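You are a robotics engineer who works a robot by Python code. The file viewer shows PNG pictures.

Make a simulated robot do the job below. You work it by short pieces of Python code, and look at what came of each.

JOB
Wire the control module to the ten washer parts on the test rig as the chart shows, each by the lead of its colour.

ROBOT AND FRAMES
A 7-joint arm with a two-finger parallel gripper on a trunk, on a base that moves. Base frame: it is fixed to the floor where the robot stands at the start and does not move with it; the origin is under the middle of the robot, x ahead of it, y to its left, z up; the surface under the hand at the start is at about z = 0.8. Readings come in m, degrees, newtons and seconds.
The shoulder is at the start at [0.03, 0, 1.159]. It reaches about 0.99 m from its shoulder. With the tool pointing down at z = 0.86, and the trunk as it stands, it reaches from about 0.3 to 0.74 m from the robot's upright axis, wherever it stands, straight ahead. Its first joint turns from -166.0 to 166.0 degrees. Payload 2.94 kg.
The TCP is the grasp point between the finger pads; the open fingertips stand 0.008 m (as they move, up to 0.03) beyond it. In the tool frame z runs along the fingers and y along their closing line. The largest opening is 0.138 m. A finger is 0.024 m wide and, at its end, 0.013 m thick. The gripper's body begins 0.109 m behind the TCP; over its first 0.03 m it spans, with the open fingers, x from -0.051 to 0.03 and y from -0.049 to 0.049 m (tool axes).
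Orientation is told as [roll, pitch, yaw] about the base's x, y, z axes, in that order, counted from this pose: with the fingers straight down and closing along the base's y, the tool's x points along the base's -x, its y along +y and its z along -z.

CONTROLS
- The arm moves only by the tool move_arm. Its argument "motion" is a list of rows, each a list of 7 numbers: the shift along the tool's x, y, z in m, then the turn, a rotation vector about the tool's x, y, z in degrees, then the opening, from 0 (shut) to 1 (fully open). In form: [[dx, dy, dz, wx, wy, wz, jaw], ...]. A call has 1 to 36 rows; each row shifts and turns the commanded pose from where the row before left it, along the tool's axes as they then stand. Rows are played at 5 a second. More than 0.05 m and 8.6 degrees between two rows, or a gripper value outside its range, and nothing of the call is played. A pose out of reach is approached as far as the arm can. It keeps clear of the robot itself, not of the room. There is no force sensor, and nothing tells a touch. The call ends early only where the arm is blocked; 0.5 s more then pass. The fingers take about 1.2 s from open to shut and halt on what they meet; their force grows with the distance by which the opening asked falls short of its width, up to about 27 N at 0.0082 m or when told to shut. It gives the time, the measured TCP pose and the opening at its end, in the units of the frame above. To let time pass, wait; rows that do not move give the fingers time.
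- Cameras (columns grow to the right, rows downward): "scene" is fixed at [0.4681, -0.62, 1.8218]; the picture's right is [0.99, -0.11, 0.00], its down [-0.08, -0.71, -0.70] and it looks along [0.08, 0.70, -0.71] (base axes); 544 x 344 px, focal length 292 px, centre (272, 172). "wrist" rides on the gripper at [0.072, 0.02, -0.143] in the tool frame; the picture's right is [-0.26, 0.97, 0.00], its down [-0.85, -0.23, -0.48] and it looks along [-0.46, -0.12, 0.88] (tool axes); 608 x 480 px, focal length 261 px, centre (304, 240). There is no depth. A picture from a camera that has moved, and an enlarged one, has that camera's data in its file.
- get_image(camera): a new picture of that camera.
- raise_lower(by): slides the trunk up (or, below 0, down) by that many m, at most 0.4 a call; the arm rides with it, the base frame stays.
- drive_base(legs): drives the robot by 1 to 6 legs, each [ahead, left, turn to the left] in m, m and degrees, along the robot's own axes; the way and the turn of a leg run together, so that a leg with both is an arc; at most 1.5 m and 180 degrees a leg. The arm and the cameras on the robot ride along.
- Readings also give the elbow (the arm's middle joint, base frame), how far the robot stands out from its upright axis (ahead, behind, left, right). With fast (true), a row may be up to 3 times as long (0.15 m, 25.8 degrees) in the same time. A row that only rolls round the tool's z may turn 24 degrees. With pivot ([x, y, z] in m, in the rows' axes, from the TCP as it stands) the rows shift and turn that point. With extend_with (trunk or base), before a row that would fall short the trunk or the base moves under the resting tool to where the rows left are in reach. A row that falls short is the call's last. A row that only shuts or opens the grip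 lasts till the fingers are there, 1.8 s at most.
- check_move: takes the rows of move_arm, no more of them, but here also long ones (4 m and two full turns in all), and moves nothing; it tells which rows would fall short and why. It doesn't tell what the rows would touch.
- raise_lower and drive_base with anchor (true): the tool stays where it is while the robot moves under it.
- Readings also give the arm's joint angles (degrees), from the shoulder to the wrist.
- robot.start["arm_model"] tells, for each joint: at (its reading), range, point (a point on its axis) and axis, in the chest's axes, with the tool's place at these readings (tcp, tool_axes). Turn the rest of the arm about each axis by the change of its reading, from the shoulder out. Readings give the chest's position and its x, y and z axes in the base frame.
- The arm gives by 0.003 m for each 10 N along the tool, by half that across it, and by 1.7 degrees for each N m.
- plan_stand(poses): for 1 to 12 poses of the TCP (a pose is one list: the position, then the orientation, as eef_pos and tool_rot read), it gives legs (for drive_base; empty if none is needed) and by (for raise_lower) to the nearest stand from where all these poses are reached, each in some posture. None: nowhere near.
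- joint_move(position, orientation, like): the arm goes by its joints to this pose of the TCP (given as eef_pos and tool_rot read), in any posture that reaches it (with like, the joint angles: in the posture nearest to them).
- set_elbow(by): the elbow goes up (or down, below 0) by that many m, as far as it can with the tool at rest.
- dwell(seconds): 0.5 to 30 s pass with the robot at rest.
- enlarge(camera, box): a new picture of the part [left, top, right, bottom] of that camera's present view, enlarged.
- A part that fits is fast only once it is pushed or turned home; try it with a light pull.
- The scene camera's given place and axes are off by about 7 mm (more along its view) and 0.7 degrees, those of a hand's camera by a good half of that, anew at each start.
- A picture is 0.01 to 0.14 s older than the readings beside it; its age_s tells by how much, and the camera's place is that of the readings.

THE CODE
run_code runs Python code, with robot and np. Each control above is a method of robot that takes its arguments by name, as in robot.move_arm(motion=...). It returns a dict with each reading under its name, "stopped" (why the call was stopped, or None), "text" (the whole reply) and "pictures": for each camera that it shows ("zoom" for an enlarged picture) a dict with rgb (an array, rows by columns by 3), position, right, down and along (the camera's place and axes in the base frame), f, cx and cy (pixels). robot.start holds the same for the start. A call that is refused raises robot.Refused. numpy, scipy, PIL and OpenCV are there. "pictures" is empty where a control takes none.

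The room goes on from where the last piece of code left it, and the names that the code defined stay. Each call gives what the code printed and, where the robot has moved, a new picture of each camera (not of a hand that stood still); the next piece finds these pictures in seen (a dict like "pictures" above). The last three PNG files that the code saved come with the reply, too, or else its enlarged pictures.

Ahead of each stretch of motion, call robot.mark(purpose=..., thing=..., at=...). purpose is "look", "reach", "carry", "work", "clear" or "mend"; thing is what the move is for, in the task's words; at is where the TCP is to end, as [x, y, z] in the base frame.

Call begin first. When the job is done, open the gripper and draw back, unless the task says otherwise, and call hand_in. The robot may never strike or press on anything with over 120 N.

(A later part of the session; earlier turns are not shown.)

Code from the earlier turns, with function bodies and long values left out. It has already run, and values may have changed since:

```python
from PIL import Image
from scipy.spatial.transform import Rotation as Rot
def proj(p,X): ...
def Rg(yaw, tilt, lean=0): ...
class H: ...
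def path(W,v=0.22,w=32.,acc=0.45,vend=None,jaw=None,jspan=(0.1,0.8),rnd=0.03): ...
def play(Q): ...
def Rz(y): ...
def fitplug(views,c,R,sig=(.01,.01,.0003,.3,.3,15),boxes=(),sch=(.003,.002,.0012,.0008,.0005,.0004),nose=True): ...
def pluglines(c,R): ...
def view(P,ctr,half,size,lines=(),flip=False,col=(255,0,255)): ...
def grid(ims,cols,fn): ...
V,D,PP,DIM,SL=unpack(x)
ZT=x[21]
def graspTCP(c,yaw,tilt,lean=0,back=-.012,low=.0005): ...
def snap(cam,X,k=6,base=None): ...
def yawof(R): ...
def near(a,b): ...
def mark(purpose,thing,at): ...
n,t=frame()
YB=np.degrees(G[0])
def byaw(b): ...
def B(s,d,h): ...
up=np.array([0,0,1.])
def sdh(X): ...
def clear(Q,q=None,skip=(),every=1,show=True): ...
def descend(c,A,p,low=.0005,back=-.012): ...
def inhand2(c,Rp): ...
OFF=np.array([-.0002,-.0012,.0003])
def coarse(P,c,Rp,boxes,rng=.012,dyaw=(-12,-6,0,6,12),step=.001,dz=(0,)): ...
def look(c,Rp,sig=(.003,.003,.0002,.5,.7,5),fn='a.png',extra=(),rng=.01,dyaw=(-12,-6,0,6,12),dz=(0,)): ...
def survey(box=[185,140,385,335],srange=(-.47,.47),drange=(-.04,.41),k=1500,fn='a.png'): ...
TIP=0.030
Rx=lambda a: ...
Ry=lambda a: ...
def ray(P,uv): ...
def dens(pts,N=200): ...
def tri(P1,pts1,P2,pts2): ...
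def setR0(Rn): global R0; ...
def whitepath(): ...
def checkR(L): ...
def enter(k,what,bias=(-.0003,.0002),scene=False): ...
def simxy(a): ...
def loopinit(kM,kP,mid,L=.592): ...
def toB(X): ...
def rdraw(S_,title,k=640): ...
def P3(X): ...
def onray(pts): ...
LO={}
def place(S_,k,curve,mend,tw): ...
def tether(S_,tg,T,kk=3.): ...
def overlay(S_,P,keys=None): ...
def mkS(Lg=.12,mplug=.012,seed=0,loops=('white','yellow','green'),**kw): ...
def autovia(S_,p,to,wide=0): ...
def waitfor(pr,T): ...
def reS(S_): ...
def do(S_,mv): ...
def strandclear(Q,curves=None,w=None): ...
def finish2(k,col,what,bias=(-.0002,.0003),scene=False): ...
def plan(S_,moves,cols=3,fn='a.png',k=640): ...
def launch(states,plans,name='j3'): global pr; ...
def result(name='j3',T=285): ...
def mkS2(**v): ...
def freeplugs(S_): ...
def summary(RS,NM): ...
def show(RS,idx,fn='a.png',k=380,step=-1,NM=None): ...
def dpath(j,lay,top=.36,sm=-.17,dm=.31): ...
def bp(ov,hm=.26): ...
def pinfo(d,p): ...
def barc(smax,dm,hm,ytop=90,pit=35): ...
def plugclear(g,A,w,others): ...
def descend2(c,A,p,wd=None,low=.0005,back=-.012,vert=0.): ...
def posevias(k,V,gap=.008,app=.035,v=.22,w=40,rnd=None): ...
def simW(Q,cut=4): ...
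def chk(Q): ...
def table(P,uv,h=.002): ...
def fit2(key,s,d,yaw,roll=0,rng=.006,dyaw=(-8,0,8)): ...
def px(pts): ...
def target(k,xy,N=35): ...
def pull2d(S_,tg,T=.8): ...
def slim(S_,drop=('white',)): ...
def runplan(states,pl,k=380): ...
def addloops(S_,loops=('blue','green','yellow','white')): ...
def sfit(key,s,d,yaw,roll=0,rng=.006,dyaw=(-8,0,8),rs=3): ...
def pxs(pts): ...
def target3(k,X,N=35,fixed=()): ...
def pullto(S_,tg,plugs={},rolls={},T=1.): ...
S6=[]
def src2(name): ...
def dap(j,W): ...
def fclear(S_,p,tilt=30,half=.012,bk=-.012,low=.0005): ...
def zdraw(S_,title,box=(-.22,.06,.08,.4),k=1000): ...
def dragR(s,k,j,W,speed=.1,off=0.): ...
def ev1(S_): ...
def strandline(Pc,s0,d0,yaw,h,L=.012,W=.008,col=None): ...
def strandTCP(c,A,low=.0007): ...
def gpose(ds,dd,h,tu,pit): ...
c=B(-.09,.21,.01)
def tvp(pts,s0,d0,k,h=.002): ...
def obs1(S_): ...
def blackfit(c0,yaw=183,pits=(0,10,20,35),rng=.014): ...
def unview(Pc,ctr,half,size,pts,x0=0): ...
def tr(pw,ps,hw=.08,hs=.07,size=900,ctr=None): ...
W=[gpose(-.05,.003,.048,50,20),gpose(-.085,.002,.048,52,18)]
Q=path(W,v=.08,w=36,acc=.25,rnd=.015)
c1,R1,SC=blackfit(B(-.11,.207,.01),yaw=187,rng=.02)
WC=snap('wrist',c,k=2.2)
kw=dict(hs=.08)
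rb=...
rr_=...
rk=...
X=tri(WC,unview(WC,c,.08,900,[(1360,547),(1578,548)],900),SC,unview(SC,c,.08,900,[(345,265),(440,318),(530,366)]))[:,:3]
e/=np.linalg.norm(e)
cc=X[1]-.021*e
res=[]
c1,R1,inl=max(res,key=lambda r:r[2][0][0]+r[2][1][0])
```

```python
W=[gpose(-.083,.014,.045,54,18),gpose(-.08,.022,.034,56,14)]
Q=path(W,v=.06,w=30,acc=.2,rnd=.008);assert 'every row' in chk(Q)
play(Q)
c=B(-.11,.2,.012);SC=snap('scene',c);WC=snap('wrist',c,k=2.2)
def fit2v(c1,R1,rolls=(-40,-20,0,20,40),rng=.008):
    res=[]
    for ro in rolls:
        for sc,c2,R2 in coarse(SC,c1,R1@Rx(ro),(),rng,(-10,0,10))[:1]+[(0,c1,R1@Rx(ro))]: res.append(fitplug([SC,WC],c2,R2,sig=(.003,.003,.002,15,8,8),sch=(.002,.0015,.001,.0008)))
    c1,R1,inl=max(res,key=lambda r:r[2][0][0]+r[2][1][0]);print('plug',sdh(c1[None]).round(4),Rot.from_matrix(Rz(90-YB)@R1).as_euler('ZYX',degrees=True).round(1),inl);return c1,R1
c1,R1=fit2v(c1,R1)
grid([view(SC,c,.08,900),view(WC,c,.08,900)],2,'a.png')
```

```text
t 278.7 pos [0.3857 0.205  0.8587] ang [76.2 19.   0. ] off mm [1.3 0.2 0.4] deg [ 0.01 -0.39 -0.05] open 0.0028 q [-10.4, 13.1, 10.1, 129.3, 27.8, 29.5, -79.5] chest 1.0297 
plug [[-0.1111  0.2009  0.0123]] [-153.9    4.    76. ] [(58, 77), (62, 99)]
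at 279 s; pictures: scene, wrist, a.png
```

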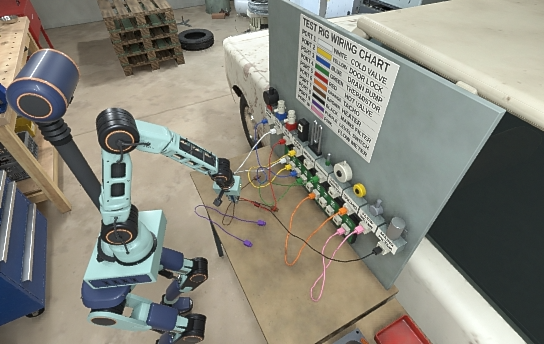

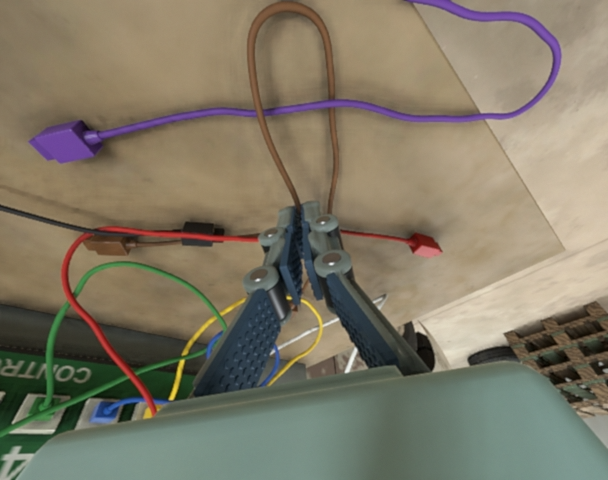

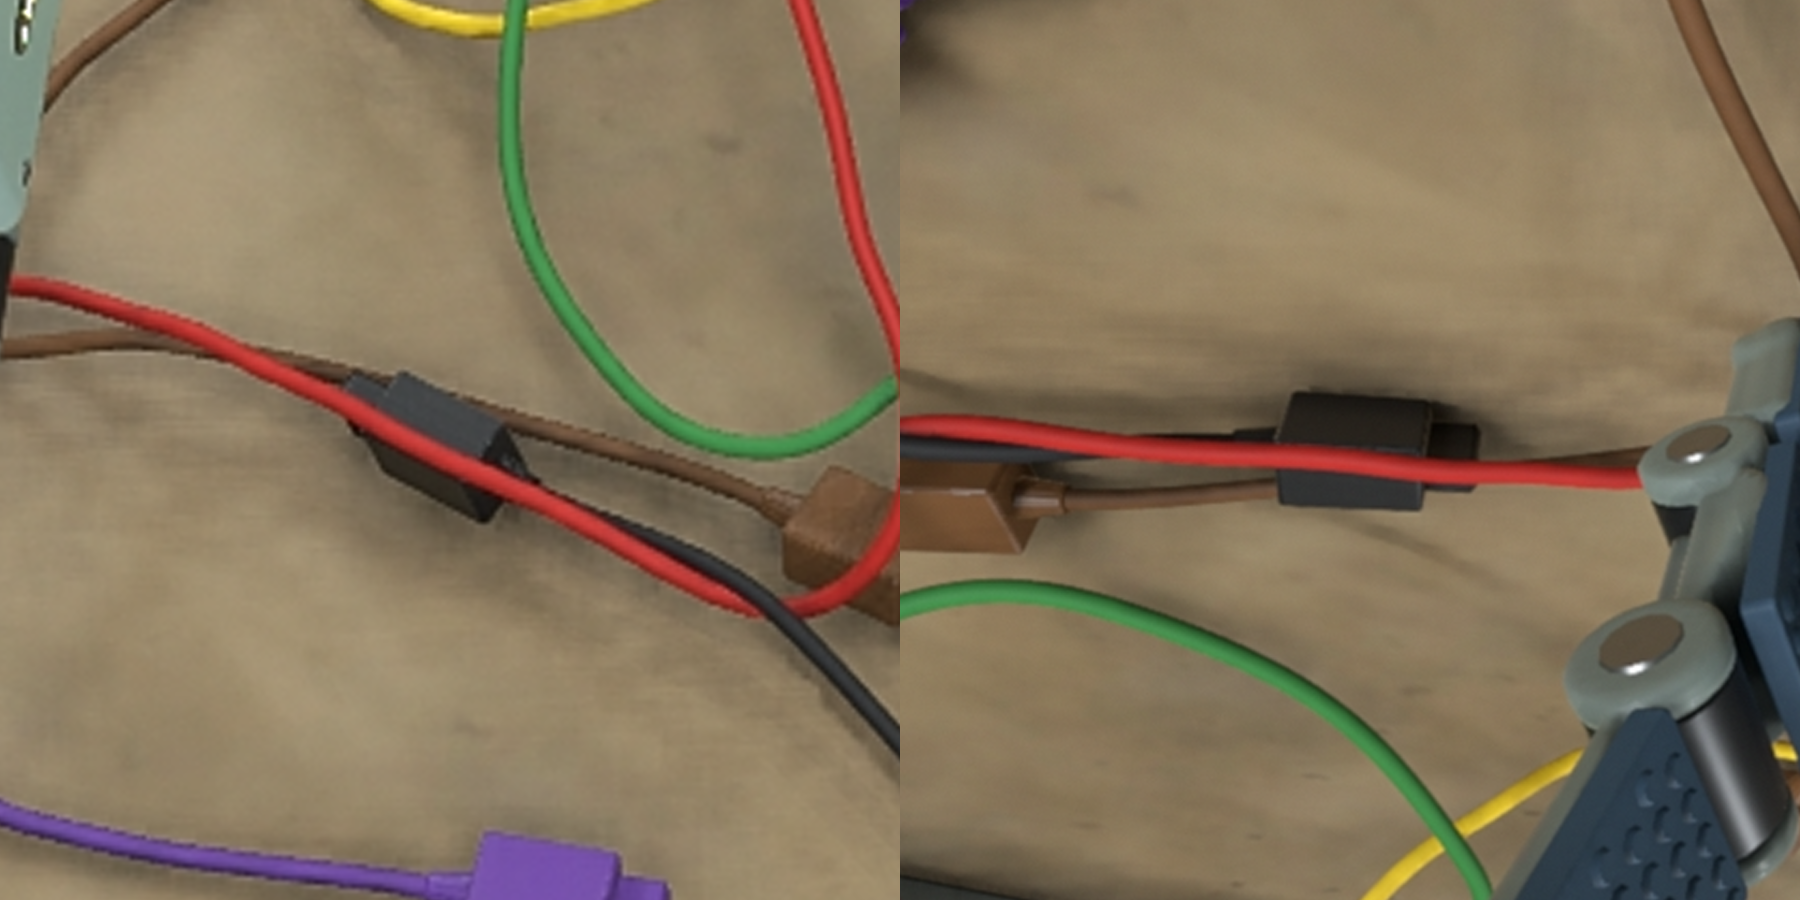

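```python
def trX(pw,ps,hw=.08,hs=.08,size=900):
    return tri(WC,unview(WC,c,hw,size,pw,size),SC,unview(SC,c,hs,size,ps))
c1,R1=fit2v(c1,R1,rolls=(-10,0,10,20),rng=.003)
Ry_=Rz(yawof(R1))
for nm,pw,ps in [('red',[(905,426),(1000,428),(1100,440),(1200,451),(1280,457),(1350,461),(1420,468),(1480,473),(1560,475),(1635,477)],[(15,285),(100,303),(200,338),(300,383),(400,440),(500,484),(600,531),(700,586),(770,610),(830,600),(880,555)]),
  ('brown',[(1070,498),(1170,495),(1270,488),(1560,465),(1640,456)],[(10,347),(130,338),(250,355),(350,376),(500,420),(620,450),(760,497)]),('black',[(905,448),(1000,452),(1080,450),(1230,441)],[(520,470),(560,497),(650,538),(720,570),(780,615),(890,740)])]:
    X=trX(pw,ps);print(nm,[tuple(np.r_[((x[:3]-c1)@Ry_)[:2]*1e3,(x[2]-ZT)*1e3].round().astype(int).tolist()) for x in X])
grid([view(SC,c1,.04,600,pluglines(c1,R1)),view(WC,c1,.04,600,pluglines(c1,R1))],2,'a.png')
im=survey(srange=(-.35,.1),drange=(.06,.41),k=2800,fn='b.png')
```

```text
plug [[-0.1111  0.2009  0.0124]] [-153.1    3.5   75.8] [(57, 77), (62, 99)]
red [(-71, -4, 14), (-54, 3, 18), (-39, 3, 19), (-22, 7, 22), (-9, 10, 25), (2, 11, 25), (13, 11, 25), (22, 10, 24), (35, 10, 23), (48, 13, 24)]
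brown [(-52, -25, 9), (-35, -24, 6), (-17, -19, 6), (35, -2, 9), (49, 7, 13)]
black [(-66, 0, 22), (-54, -1, 20), (-43, -1, 18), (-22, -5, 9)]
at 279 s; pictures: a.png, b.png
```

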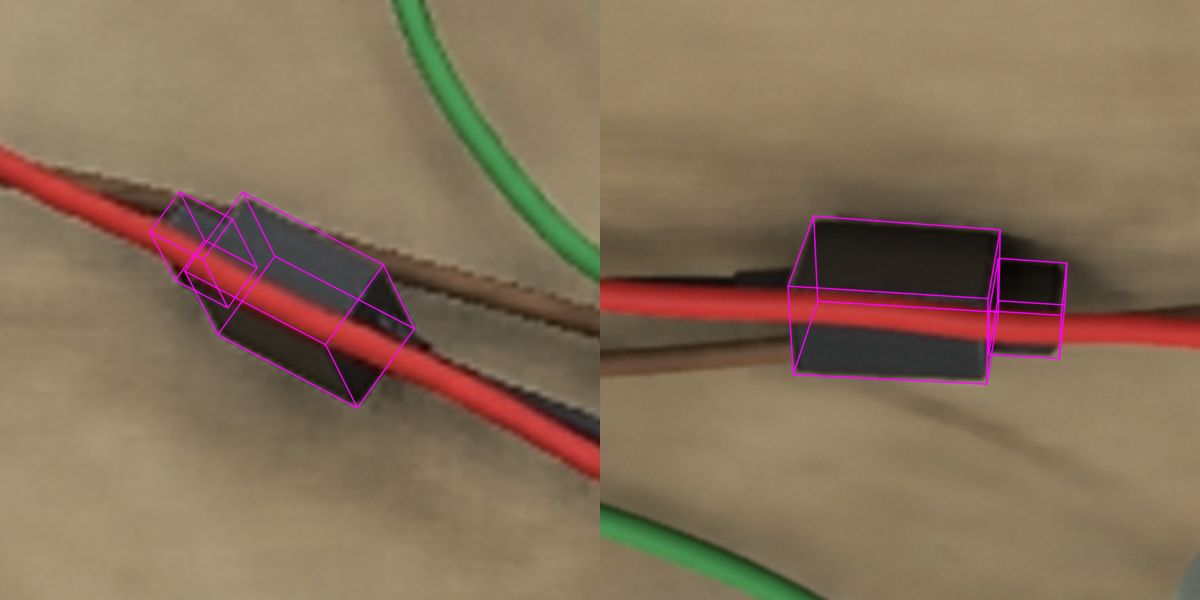

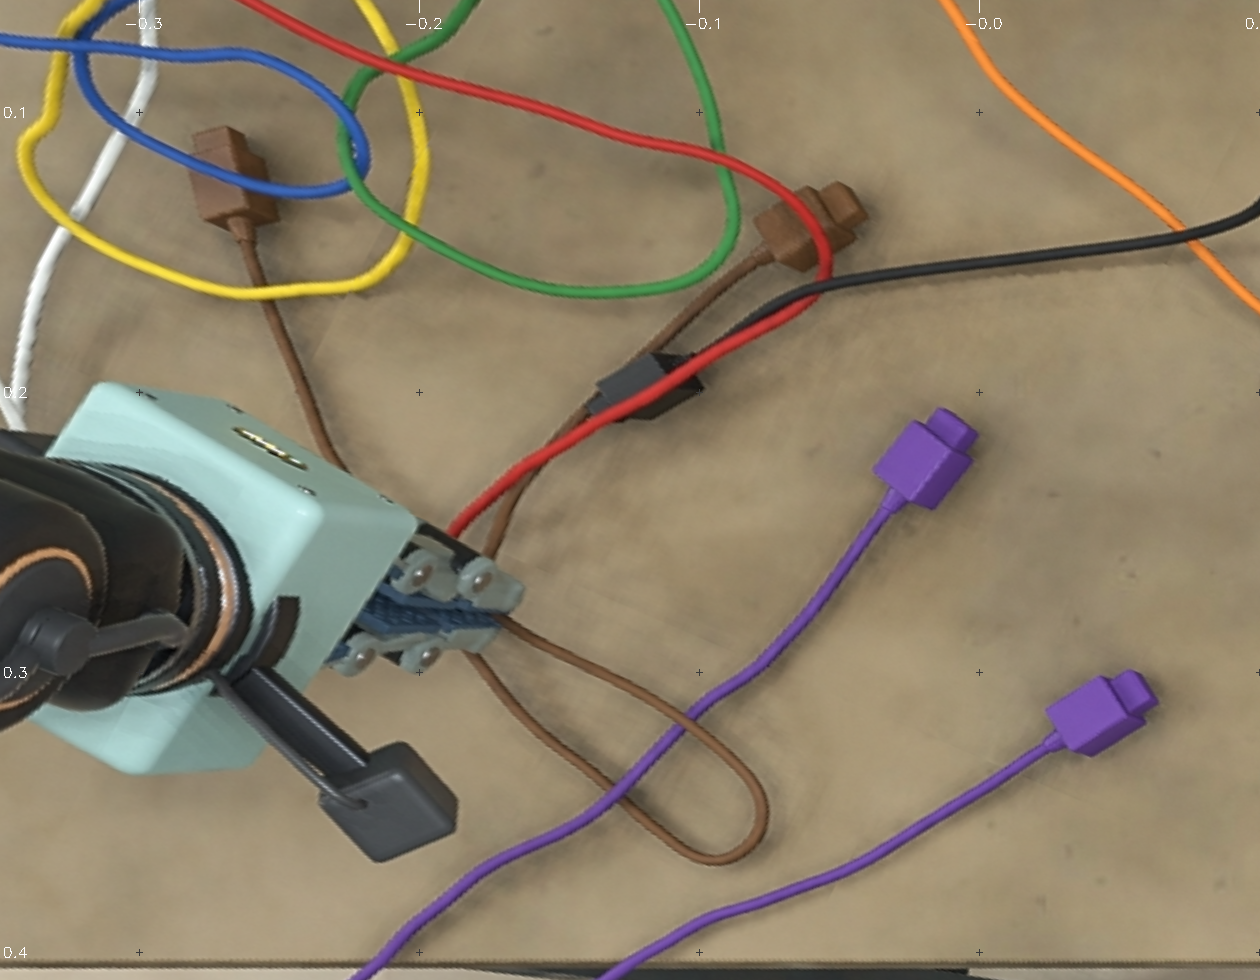

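```python
W=[gpose(-.079,.025,.013,52,5)]
Q=path(W,v=.06,w=30,acc=.2);play(Q)
AK=np.array([byaw(182),12,0]);cK=B(.002,.164,.018)
def airTCP(c,A,dep=.0045): return c-Rg(*A)@[0,0,TIP-dep]
g=airTCP(cK,AK)-OFF;pre=g+.05*up-.012*n
mark('clear','brown lead',H.p+.04*up);play([(H.p,H.a,.011/.138)]*2)
W=[(H.p+.05*up-.005*n,H.a),(airTCP(B(-.07,.235,.11),(byaw(165),12,0)),(byaw(165),12,0)),(pre+.025*up-.01*n,AK),(pre,AK)]
Q=path(W,v=.18,w=40,jaw=.02/.138,jspan=(.3,.8),rnd=[.03,.05,.02]);best,qs=clear(Q);print(strandclear(Q));tx=chk(Q);print(tx)
assert 'every row' in tx
mark('reach','black lead',g);play(Q)
c=B(-.05,.18,.012);SC=snap('scene',c);WC=snap('wrist',c,k=1.8)
grid([view(SC,c,.1,900),view(WC,c,.12,900)],2,'a.png')
```

```text
t 280.1 pos [0.3839 0.2071 0.8389] ang [72.2 10.   0. ] off mm [0.7 1.9 0.6] deg [-0.09 -0.28 -0.17] open 0.0028 q [-22.6, 16.8, 3.4, 125.7, 12.0, 30.9, -56.2] chest 1.0297 
t 280.9 pos [0.3839 0.2071 0.8389] ang [72.2 10.   0. ] off mm [0.6 1.9 0.6] deg [-0.09 -0.28 -0.17] open 0.0109 q [-22.6, 16.8, 3.4, 125.8, 12.0, 30.9, -56.2] chest 1.0297 
clear: finger:88(bootP6,9) body:81(bootP6,9) table:147(body,0) cam:138(bootP6,9) flange:100(bootP6,9) wrist:108(bootP6,9) forearm:122(parts,9) | n 10 q_end [  -4.   33.    2.   88.   12.   63. -114.    0.] maxerr 0.0 q7 -114.0 -57.0
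{'yellow': '107(finger,0)', 'blue': '97(finger,3)', 'green': '38(finger,9)', 'white': '115(finger,0)', 'pink': '180(cam,9)'}
every row is in reach
t 283.3 pos [0.5475 0.0993 0.8945] ang [113.2  12.    0. ] off mm [ 1.6 -0.3  0.5] deg [-0.05 -0.13 -0.04] open 0.0203 q [-1.5, 33.2, 4.9, 88.0, 10.0, 62.8, -112.3] chest 1.0297
at 283 s; pictures: scene, wrist, a.png
```

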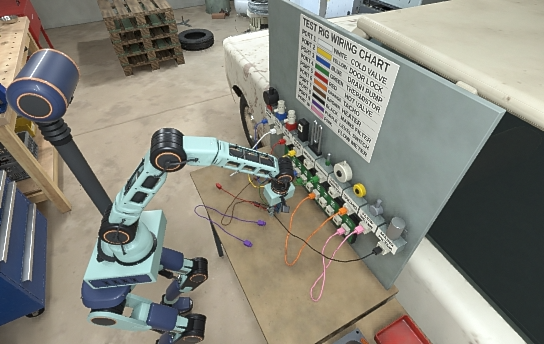

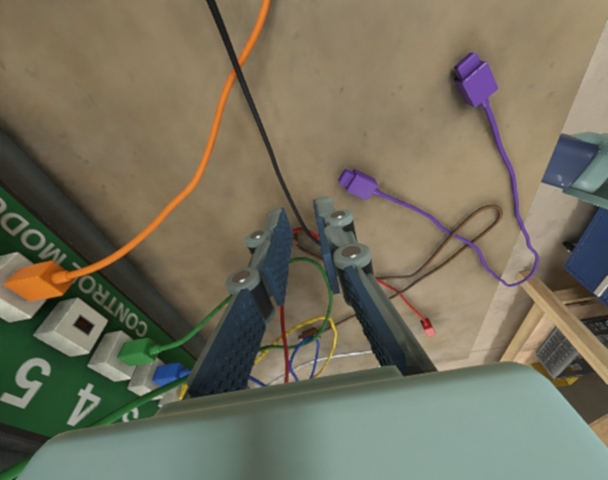

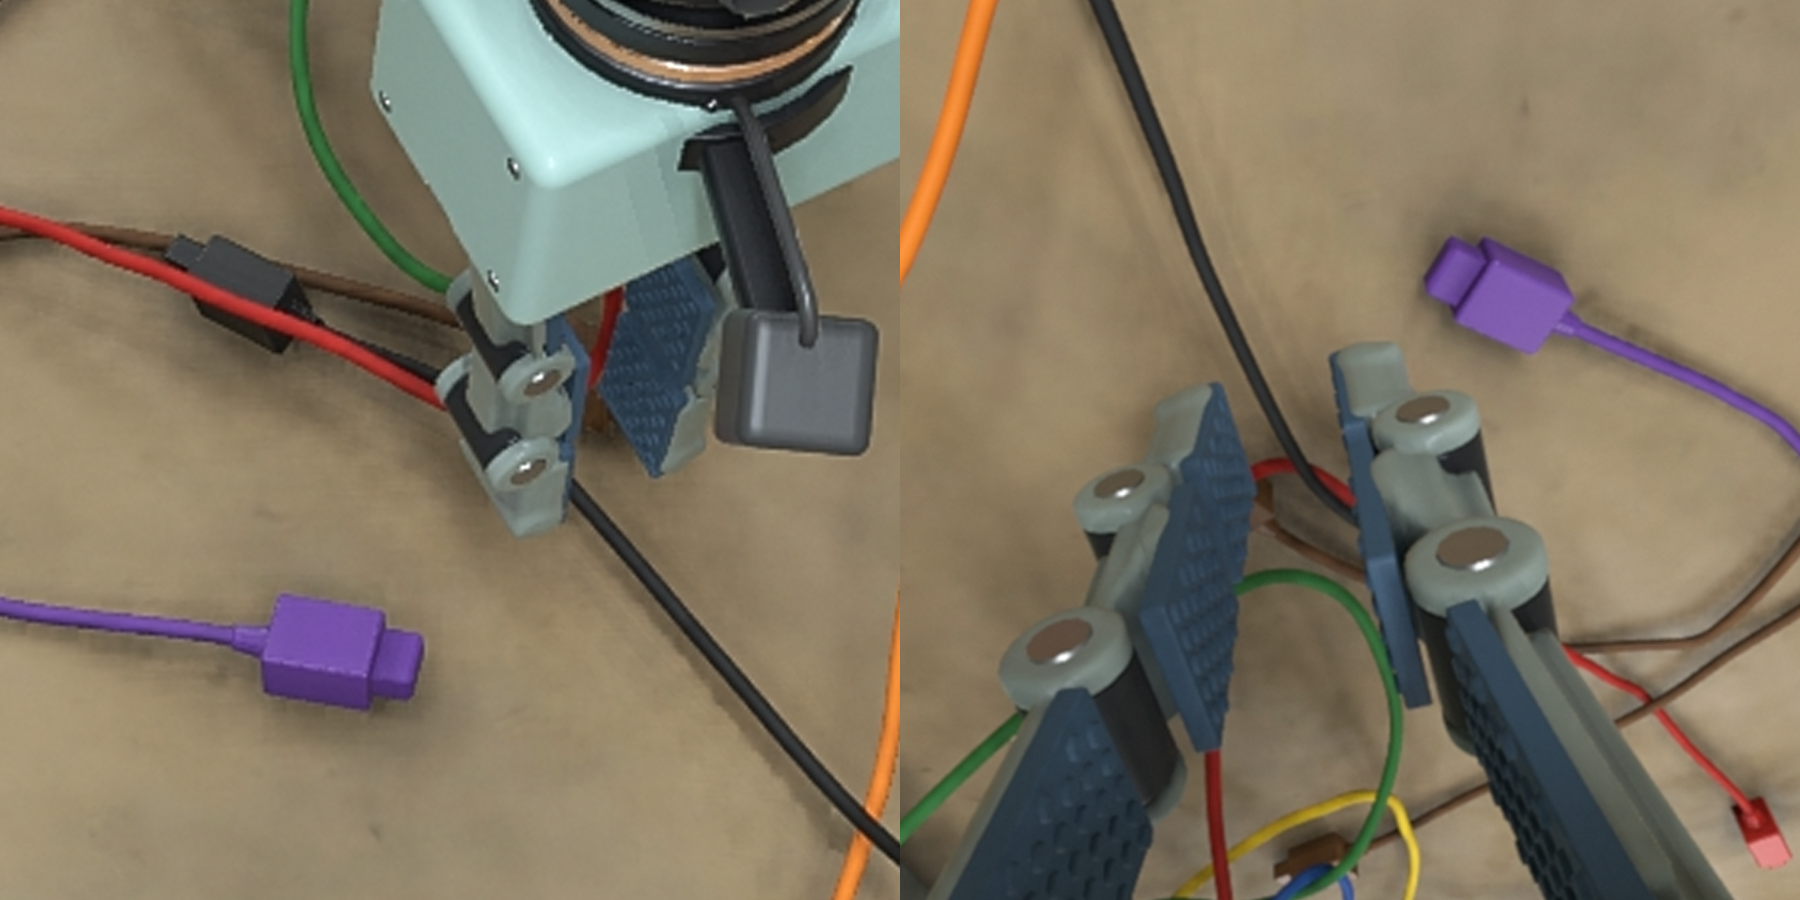

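```python
X=trX([(1103,5),(1140,100),(1180,205),(1215,295),(1255,380),(1290,445),(1320,490),(1350,515)],[(330,335),(430,378),(500,420),(578,495),(650,580),(740,685),(820,775),(895,850)],hw=.12,hs=.1);print(np.c_[sdh(X[:,:3]),X[:,3]].round(4));XK=X[:,:3]
WC1,SC1=WC,SC
c0=c1;res=[]
for ro in (-15,0,15): res.append(fitplug([SC],c1,R1@Rx(ro),sig=(.003,.003,.0015,15,8,8),sch=(.002,.0015,.001,.0008)))
c1,R1,inl=max(res,key=lambda r:r[2][0][0]);print('plug',sdh(c1[None]).round(4),Rot.from_matrix(Rz(90-YB)@R1).as_euler('ZYX',degrees=True).round(1),inl)
Image.fromarray(view(snap('scene',c1),c1,.045,800)).save('a.png')
im=survey(srange=(-.35,.3),drange=(.02,.41),k=2200,fn='b.png')
```

```text
[[ 0.0724  0.158   0.034   0.0002]
 [ 0.0542  0.1581  0.0283  0.0002]
 [ 0.0295  0.1579  0.0205  0.    ]
 [ 0.0043  0.1583  0.0145  0.    ]
 [-0.0194  0.1618  0.0166  0.    ]
 [-0.0421  0.1654  0.0151  0.0003]
 [-0.0662  0.1689  0.0065  0.    ]
 [-0.0775  0.1754  0.0067  0.0001]]
plug [[-0.1108  0.2007  0.0123]] [-152.7    3.2   76.7] [(53, 77)]
at 283 s; pictures: a.png, b.png
```

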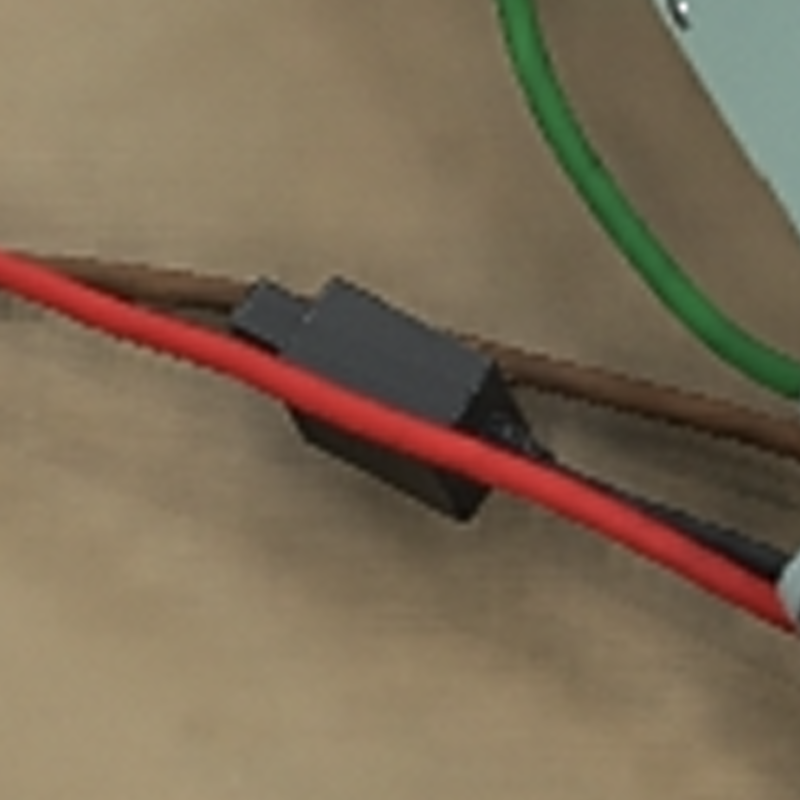

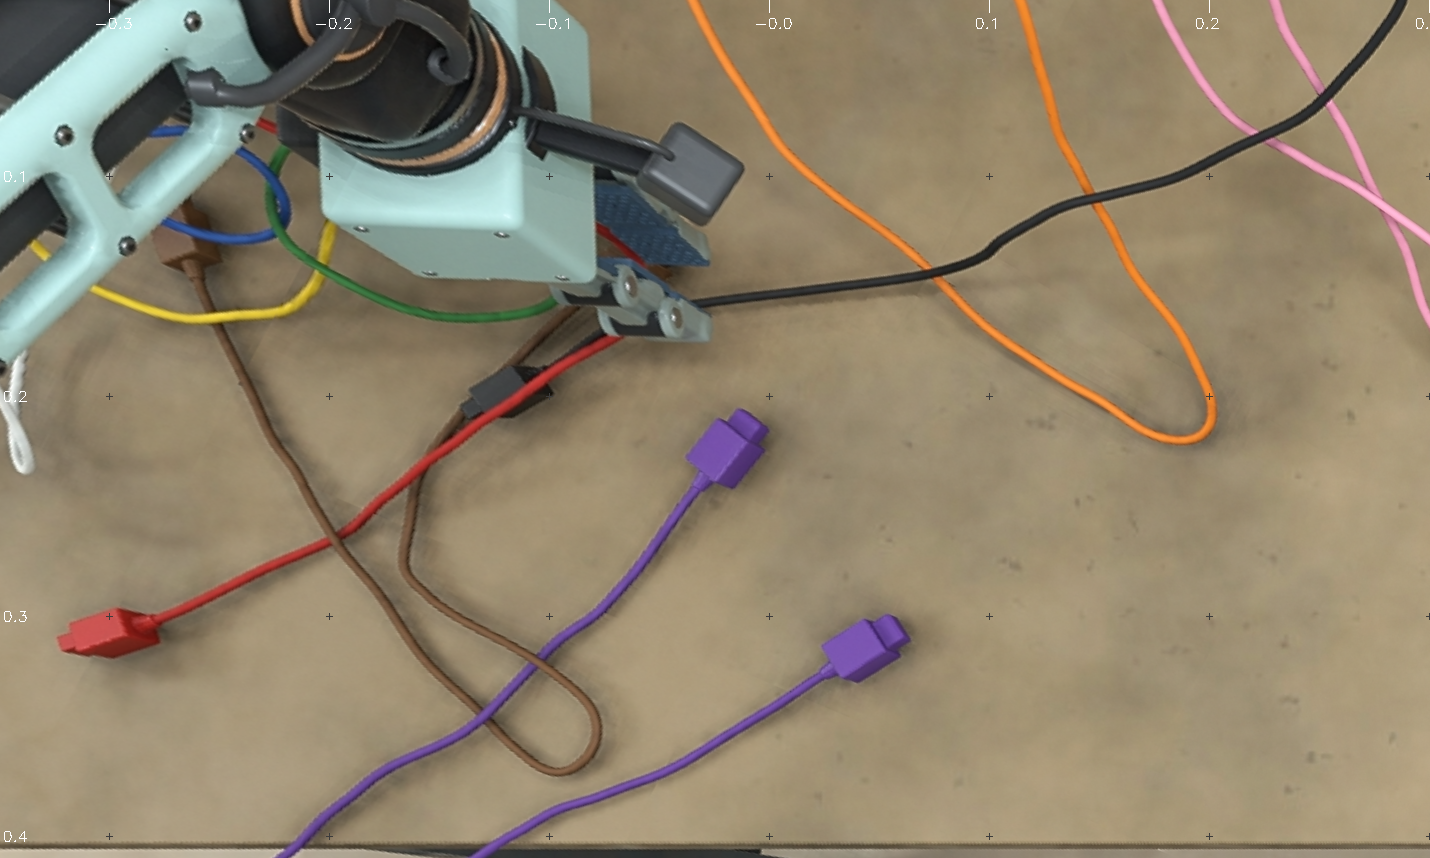

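```python
p_,R_=WC['tool'];offp=p_-H.p
cK=B(-.013,.1612,.015);AK=np.array([byaw(188),12,0])
g=airTCP(cK,AK,dep=.009)-offp
Q=path([(g+.025*up,AK),(g,AK)],v=.09,acc=.25,vend=(.008,.04),rnd=.015);best,qs=clear(Q);print(strandclear(Q))
play(Q+[Q[-1],(Q[-1][0],Q[-1][1],0.)])
assert .001<H.r['opening']<.006
hcK=Rg(*AK).T@(cK-g-offp)
def kpose(s,d,h,y,tilt,lean=0):
    a=np.array([byaw(y),tilt,lean]);return (B(s,d,h)-Rg(*a)@hcK-offp,a)
W=[kpose(-.008,.161,.08,188,14),kpose(-.004,.195,.125,188,20),kpose(.012,.225,.165,186,24)]
Q=path(W,v=.11,w=36,acc=.3,rnd=.025);best,qs=clear(Q);print(strandclear(Q));assert 'every row' in chk(Q)
mark('carry','black lead, out into the open',kpose(.225,.29,.006,168,12)[0]);play(Q)
c=B(-.05,.22,.07);SC=snap('scene',c,k=5);WC=snap('wrist',c,k=2)
grid([view(SC,c,.12,900),view(WC,c,.12,900)],2,'a.png')
```

```text
clear: finger:80(bootM6,5) body:62(bootP6,3) table:135(body,5) cam:114(bootP6,3) flange:75(bootP6,5) wrist:64(bootP6,5) forearm:77(bootP6,5) | n 6 q_end [  -6.   39.    2.   88.   11.   58. -118.    0.] maxerr 0.0 q7 -118.0 -114.0
{'yellow': '122(body,3)', 'blue': '118(body,5)', 'green': '12(body,3)', 'white': '199(body,5)', 'pink': '146(cam,5)'}
t 285.5 pos [0.5532 0.1193 0.8363] ang [119.2  12.    0. ] off mm [1.4 0.1 0.2] deg [-0.12 -0.4   0.12] open 0.0023 q [-2.7, 39.5, 6.7, 87.7, 8.1, 57.3, -116.0] chest 1.0297 
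clear: finger:75(bootP6,3) body:61(bootP6,1) table:140(body,0) cam:115(bootP6,2) flange:75(bootP6,0) wrist:66(bootP6,0) forearm:80(bootP6,0) | n 10 q_end [   5.   26.    2.   86.   20.   80. -126.    0.] maxerr 0.0 q7 -126.0 -118.0
{'yellow': '123(body,1)', 'blue': '121(body,0)', 'green': '13(body,0)', 'white': '202(finger,2)', 'pink': '147(cam,0)'}
t 288.2 pos [0.5046 0.0691 0.9849] ang [117.2  24.    0. ] off mm [1.1 2.3 0.6] deg [-0.09 -0.25  0.2 ] open 0.0023 q [8.6, 26.5, 7.7, 86.3, 17.6, 79.6, -123.9] chest 1.0306
at 289 s; pictures: scene, wrist, a.png
```

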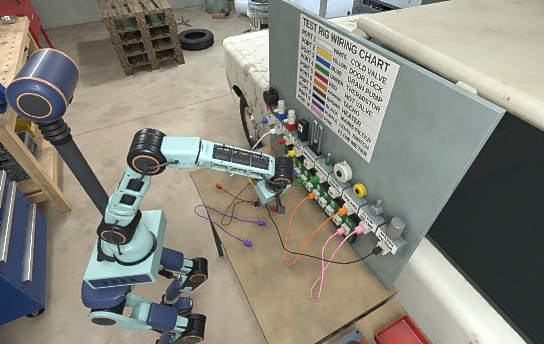

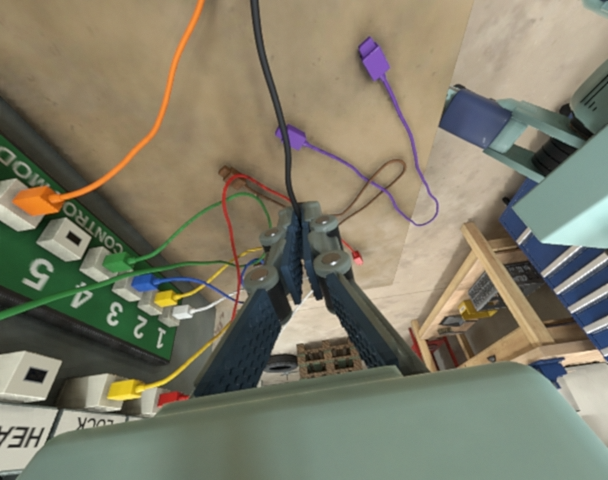

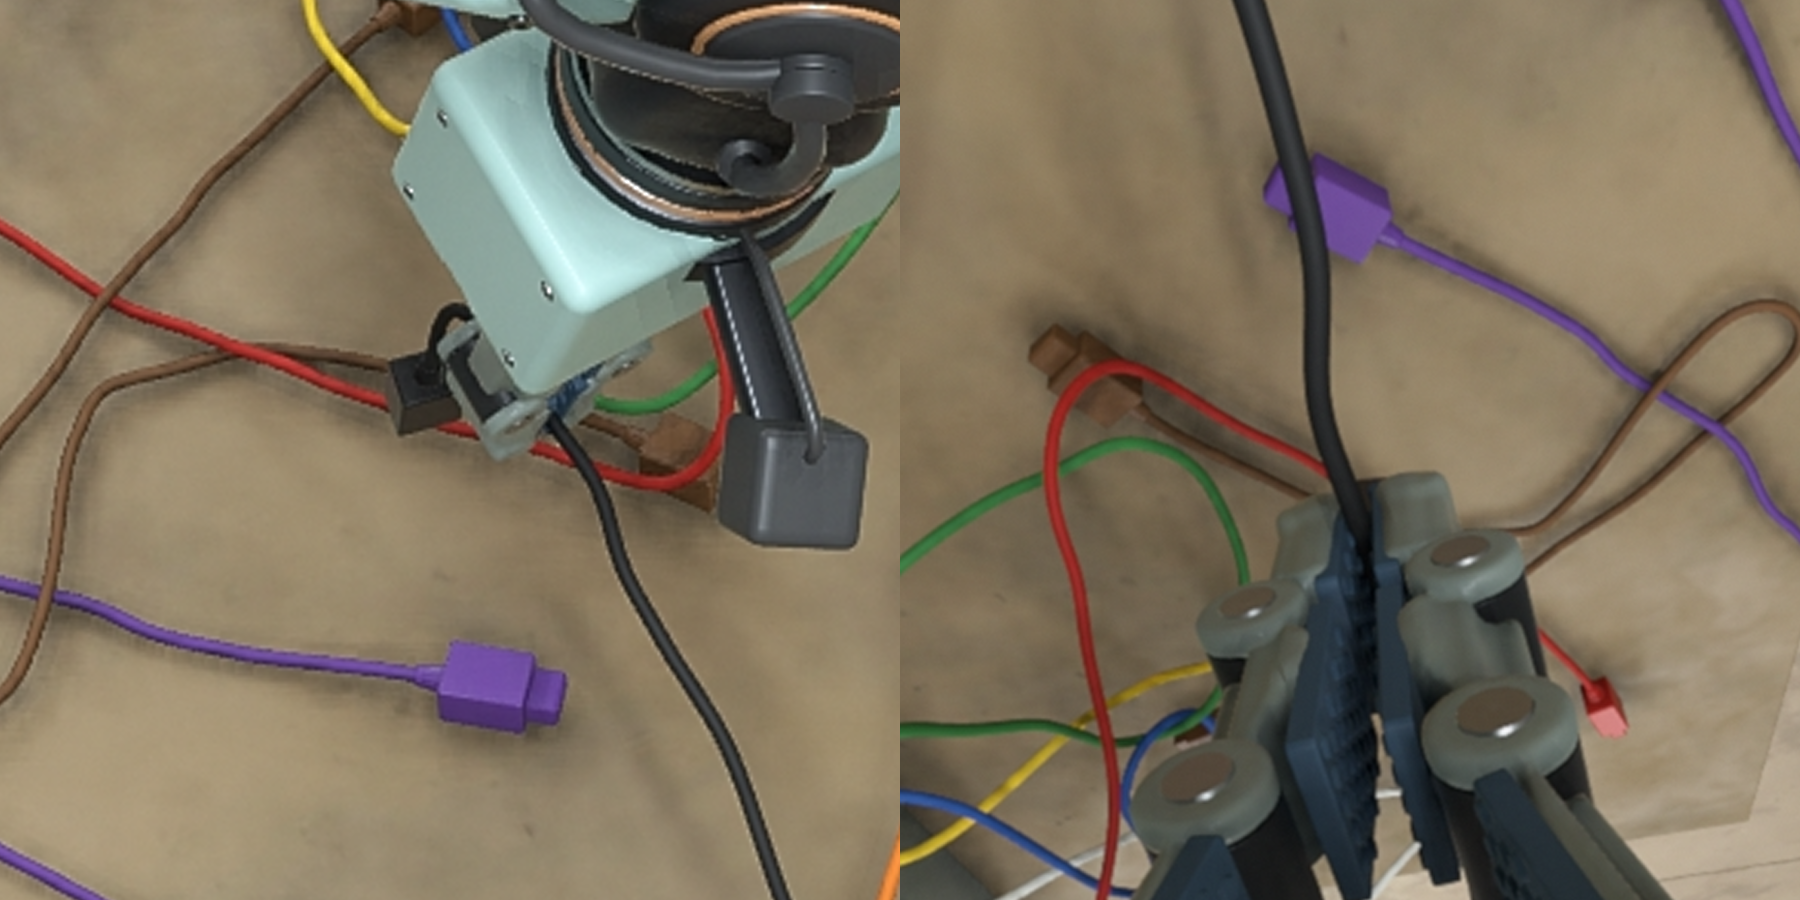

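```python
uv=unview(SC,c,.12,900,[(422,392)])[0];r_=ray(SC,uv)[0]
for hh in (.06,.08,.1,.12): X=SC['position']+r_*(ZT+hh-SC['position'][2])/r_[2];print(hh,sdh(X[None]).round(3),np.linalg.norm(X-B(.012,.225,.165)).round(3))
hh=.09;cP=SC['position']+r_*(ZT+hh-SC['position'][2])/r_[2];S=snap('scene',cP,k=8);res=[]
for pit in (50,65,80):
  for y in (170,200,230):
    for ro in (-60,-30,0,30,60,90):
        res.append(fitplug([S],cP,Rz(byaw(y))@Ry(pit)@Rx(ro),sig=(.002,.002,.002,15,15,15),sch=(.002,.0015,.001,.0008),nose=False))
res.sort(key=lambda r:-r[2][0][0])
for c1,R1,inl in res[:6]: print(sdh(c1[None]).round(4),Rot.from_matrix(Rz(90-YB)@R1).as_euler('ZYX',degrees=True).round(1),(Rz(90-YB)@R1).T.round(2).tolist(),inl)
c1,R1,inl=res[0];grid([view(S,cP,.03,700),view(S,cP,.03,700,pluglines(c1,R1))],2,'a.png')
```

```text
0.06 [[-0.079  0.215  0.06 ]] 0.139
0.08 [[-0.064  0.221  0.08 ]] 0.114
0.1 [[-0.049  0.227  0.1  ]] 0.089
0.12 [[-0.034  0.233  0.12 ]] 0.065
[[-0.0551  0.2251  0.0891]] [174.3  71.3   3.1] [[-0.32, 0.03, -0.95], [-0.15, -0.99, 0.02], [-0.94, 0.15, 0.32]] [(55, 66)]
[[-0.0551  0.225   0.089 ]] [176.1  70.8   6.3] [[-0.33, 0.02, -0.94], [-0.17, -0.98, 0.04], [-0.93, 0.17, 0.33]] [(44, 59)]
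[[-0.0556  0.2251  0.0892]] [173.   74.3   0.2] [[-0.27, 0.03, -0.96], [-0.12, -0.99, 0.0], [-0.96, 0.12, 0.27]] [(43, 60)]
[[-0.0555  0.2251  0.0892]] [173.6  73.7   1.1] [[-0.28, 0.03, -0.96], [-0.13, -0.99, 0.01], [-0.95, 0.13, 0.28]] [(42, 59)]
[[-0.0573  0.2249  0.0906]] [171.6  46.5   0.8] [[-0.68, 0.1, -0.73], [-0.16, -0.99, 0.01], [-0.72, 0.12, 0.69]] [(34, 72)]
[[-0.0558  0.2238  0.0899]] [-148.8   75.6   42.1] [[-0.21, -0.13, -0.97], [-0.17, -0.97, 0.17], [-0.96, 0.2, 0.18]] [(31, 54)]
at 289 s; pictures: a.png
```

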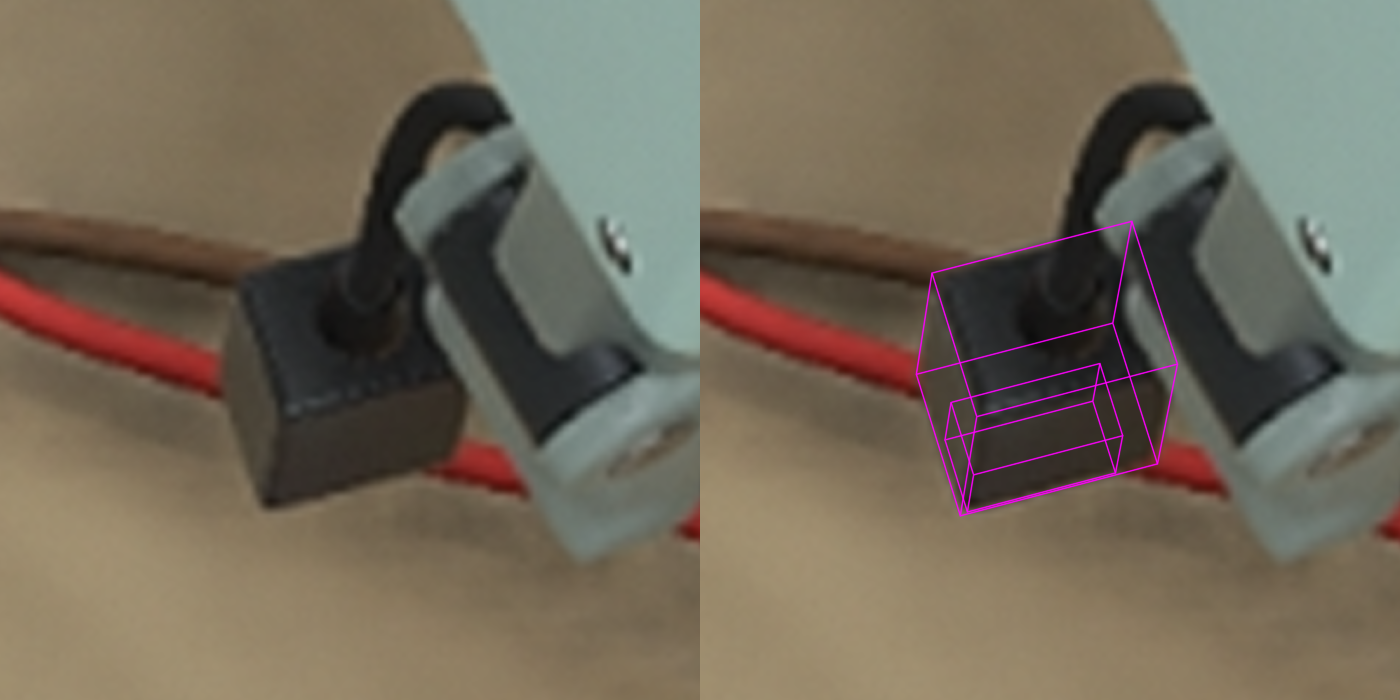

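```python
W=[kpose(.09,.27,.15,180,22),kpose(.168,.29,.10,174,18),kpose(.215,.297,.04,173,13),kpose(.228,.298,.011,173,12)]
Q=path(W,v=.15,w=36,acc=.3,rnd=[.05,.03,.02],vend=(.01,.05));best,qs=clear(Q);print(strandclear(Q));assert 'every row' in chk(Q)
play(Q)
c=B(.13,.28,.007);SC=snap('scene',c,k=5);WC=snap('wrist',c,k=2)
grid([view(SC,c,.1,800),view(WC,c,.1,800)],2,'a.png')
```

```text
clear: finger:137(bootP6,0) body:142(bootP6,0) table:131(body,12) cam:182(bootP8,0) flange:186(parts,0) wrist:167(parts,0) forearm:167(parts,0) | n 13 q_end [  25.   38.    3.   92.    9.   58. -132.    0.] maxerr 0.0 q7 -132.0 -126.0
{'yellow': '192(finger,0)', 'blue': '182(finger,0)', 'green': '103(finger,0)', 'white': '266(finger,0)', 'pink': '98(finger,12)'}
t 291.6 pos [ 0.5119 -0.1553  0.8323] ang [104.2  12.    0. ] off mm [0.5 0.1 0.1] deg [ 0.39 -0.31 -0.11] open 0.0023 q [21.4, 37.4, -2.3, 92.0, 13.3, 58.5, -135.4] chest 1.0292
at 292 s; pictures: scene, wrist, a.png
```

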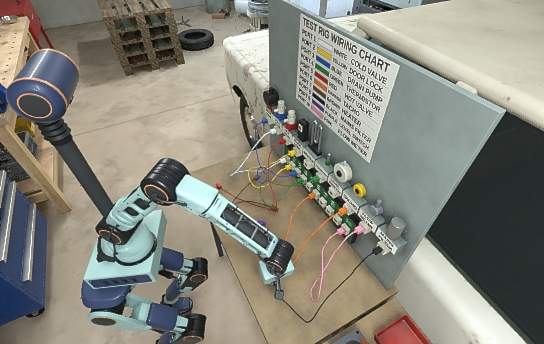

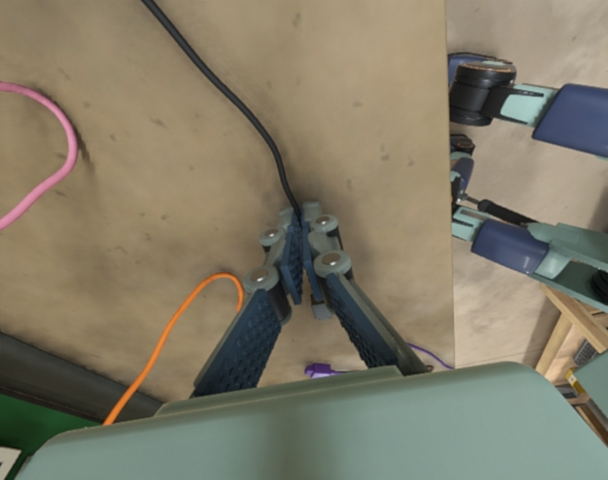

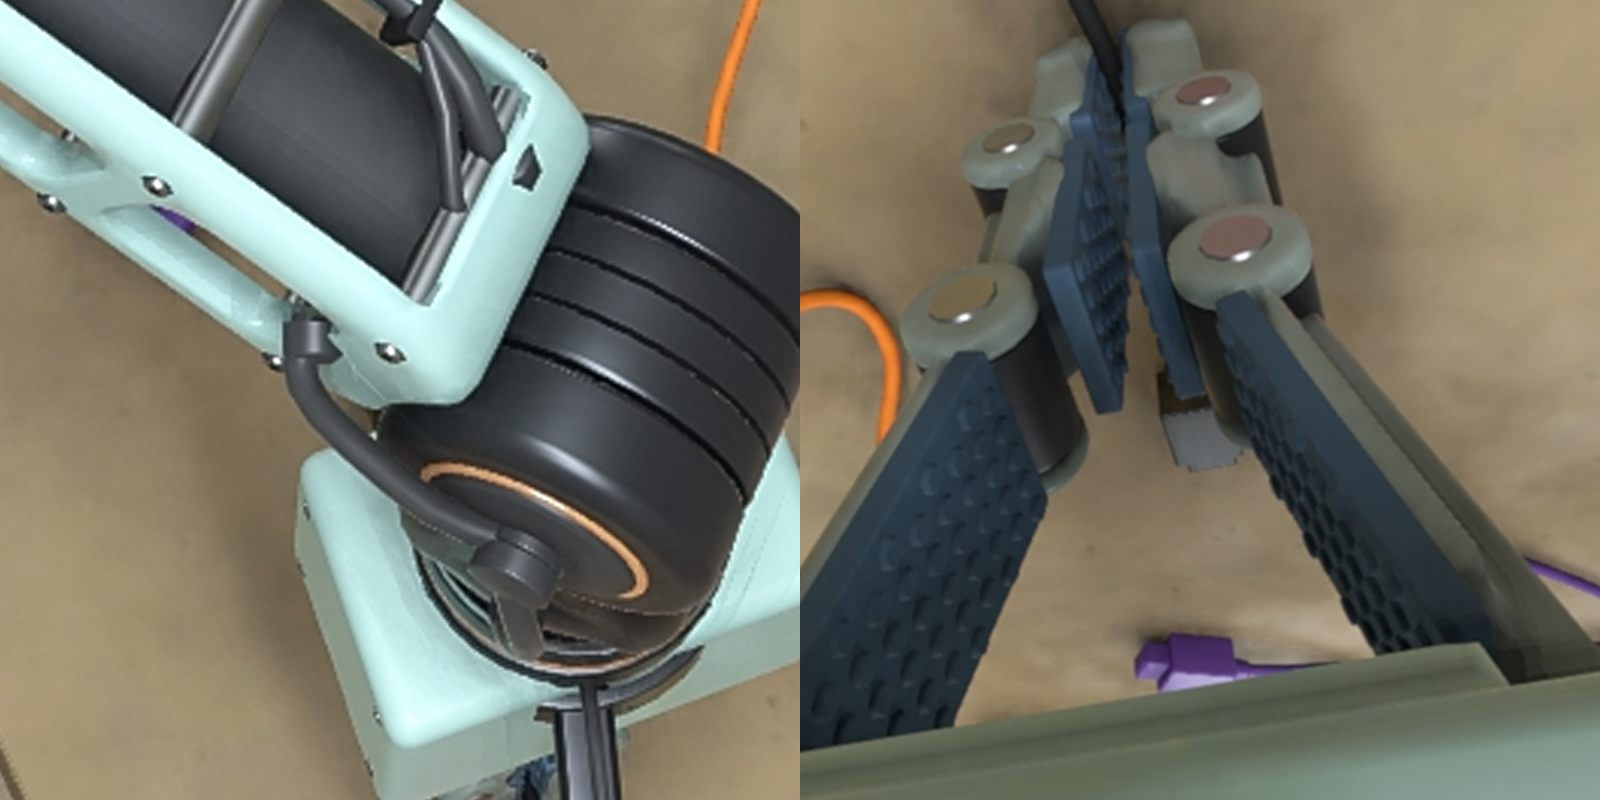

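```python
r_=ray(WC,unview(WC,c,.1,800,[(1203,430)],800))[0];c0=WC['position']+r_*(ZT+.011-WC['position'][2])/r_[2];c0[2]=ZT+DIM[2]/2;print(sdh(c0[None]))
c,Rp,f=look(c0,Rz(byaw(176)),rng=.012,dyaw=(-16,-8,0,8,16),sig=(.003,.003,.0005,2,2,6));PP['black2']=(c,Rp);print(sdh(c[None]),yawof(Rp)-YB+90)
```

```text
[[0.123  0.278  0.0067]]
plug moved [ 0.3 -0.6  0. ] h 6.7 [101.3   0.5   0.5] [(16, 73)]
[[0.1236 0.278  0.0067]] 170.07810128025062
at 292 s; pictures: a.png
```

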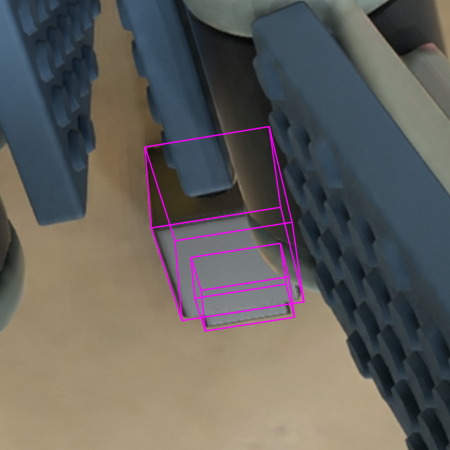

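```python
A=np.array([near(yawof(Rp),100),30,0]);g=graspTCP(c,*A)-OFF;Rr=Rg(*A);u=-Rr[:,2]*.6+up*.4;u/=np.linalg.norm(u);pre=g+.04*u
mark('clear','black lead',H.p+.03*up);play([(H.p,H.a,.014/.138)]*2)
Q=path([(H.p+.04*up,H.a),(pre+.008*u,A),(pre,A)],v=.16,w=40,jaw=.031/.138,jspan=(.1,.7),rnd=[.03,.01]);clear(Q);assert 'every row' in chk(Q)
mark('reach','black lead plug',g);play(Q)
c,Rp,f=look(c,Rp,rng=.008,dyaw=(-8,-4,0,4,8));print(sdh(c[None]),f)
```

```text
t 292.4 pos [ 0.5119 -0.1553  0.8323] ang [104.2  12.    0. ] off mm [1.3 1.7 0.3] deg [-0.34 -0.29 -0.06] open 0.0146 q [21.0, 37.2, -2.5, 92.2, 12.9, 58.2, -134.9] chest 1.0292 
clear: finger:207(bootP8,4) body:198(bootP8,4) table:138(body,0) cam:265(bootP9,4) flange:218(bootP8,5) wrist:210(bootP9,5) forearm:218(bootP9,5) | n 6 q_end [  26.   37.    5.   92.   23.   71. -135.    0.] maxerr 0.0 q7 -135.0 -132.0
t 294.6 pos [ 0.5001 -0.0746  0.8721] ang [101.3  30.    0. ] off mm [0.3 1.9 2.2] deg [ 0.03 -0.17 -0.5 ] open 0.0304 q [25.4, 36.5, 3.8, 91.7, 24.0, 70.8, -134.8] chest 1.0292 
plug moved [0.8 0.7 0.1] h 6.8 [97.1  0.   0.2] [(71, 78)]
[[0.1233 0.277  0.0068]] 0.9102564102564102
at 295 s; pictures: scene, wrist, a.png
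```

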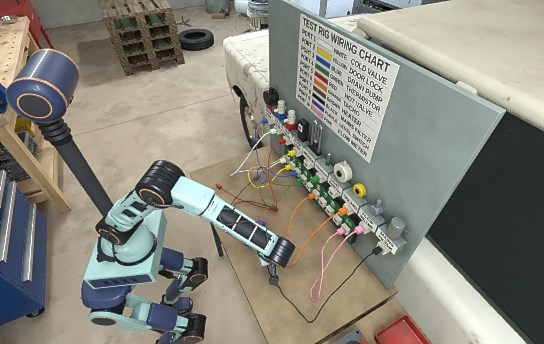

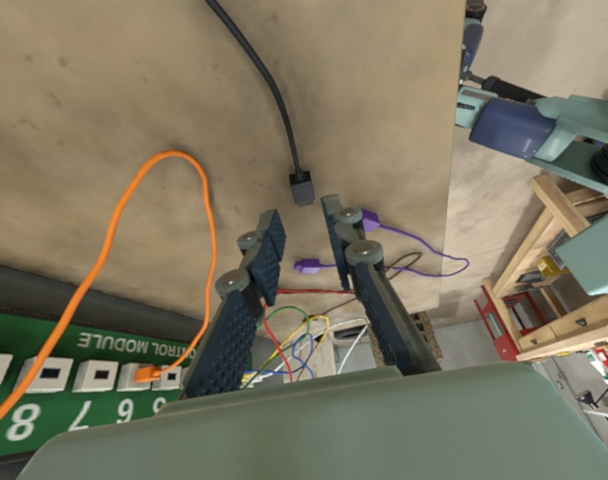

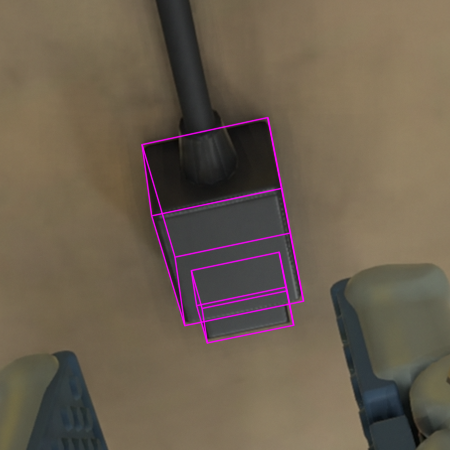

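```python
A=np.array([near(yawof(Rp),100),30,0]);descend(c,A,H.lp);inhand2(c,Rp)
assert .0145<H.r['opening']<.0185
LO['orange']=S6[0].curve('orange')
Q,p1=posevias('M8',[(.12,.27,.05,160,0),(.115,.16,.115,108,0)],v=.2,rnd=[.03,.07,.025]);best,qs=clear(Q,skip=('M8',));print(strandclear(Q));tx=chk(Q);print(tx)
Image.fromarray(H.hview).save('a.png')
```

```text
t 296.8 pos [ 0.4951 -0.0635  0.8323] ang [97.1 30.   0. ] off mm [0.7 1.2 0.3] deg [ 0.1   0.01 -0.04] open 0.0181 q [25.4, 38.4, 4.3, 96.5, 26.3, 63.3, -134.6] chest 1.0292 
in hand [-1.8 -0.  30.6] prior [-1.5  0.4 30.6] yaw,tilt,lean [-0.8 30.4  0.8] [(26, 73)]
clear: finger:22(M7,13) body:40(bootP6,13) table:111(cam,0) cam:116(bootP6,13) flange:108(parts,13) wrist:116(parts,13) forearm:132(parts,13) | n 14 q_end [ -0.  34.  -2.  85.  22.  34. -37.   0.] maxerr 0.0 q7 -134.0 -37.0
{'yellow': '200(body,13)', 'blue': '208(finger,13)', 'green': '43(body,13)', 'white': '303(finger,13)', 'pink': '69(finger,13)', 'orange': '39(finger,12)'}
every row is in reach
at 297 s; pictures: scene, wrist, a.png
```

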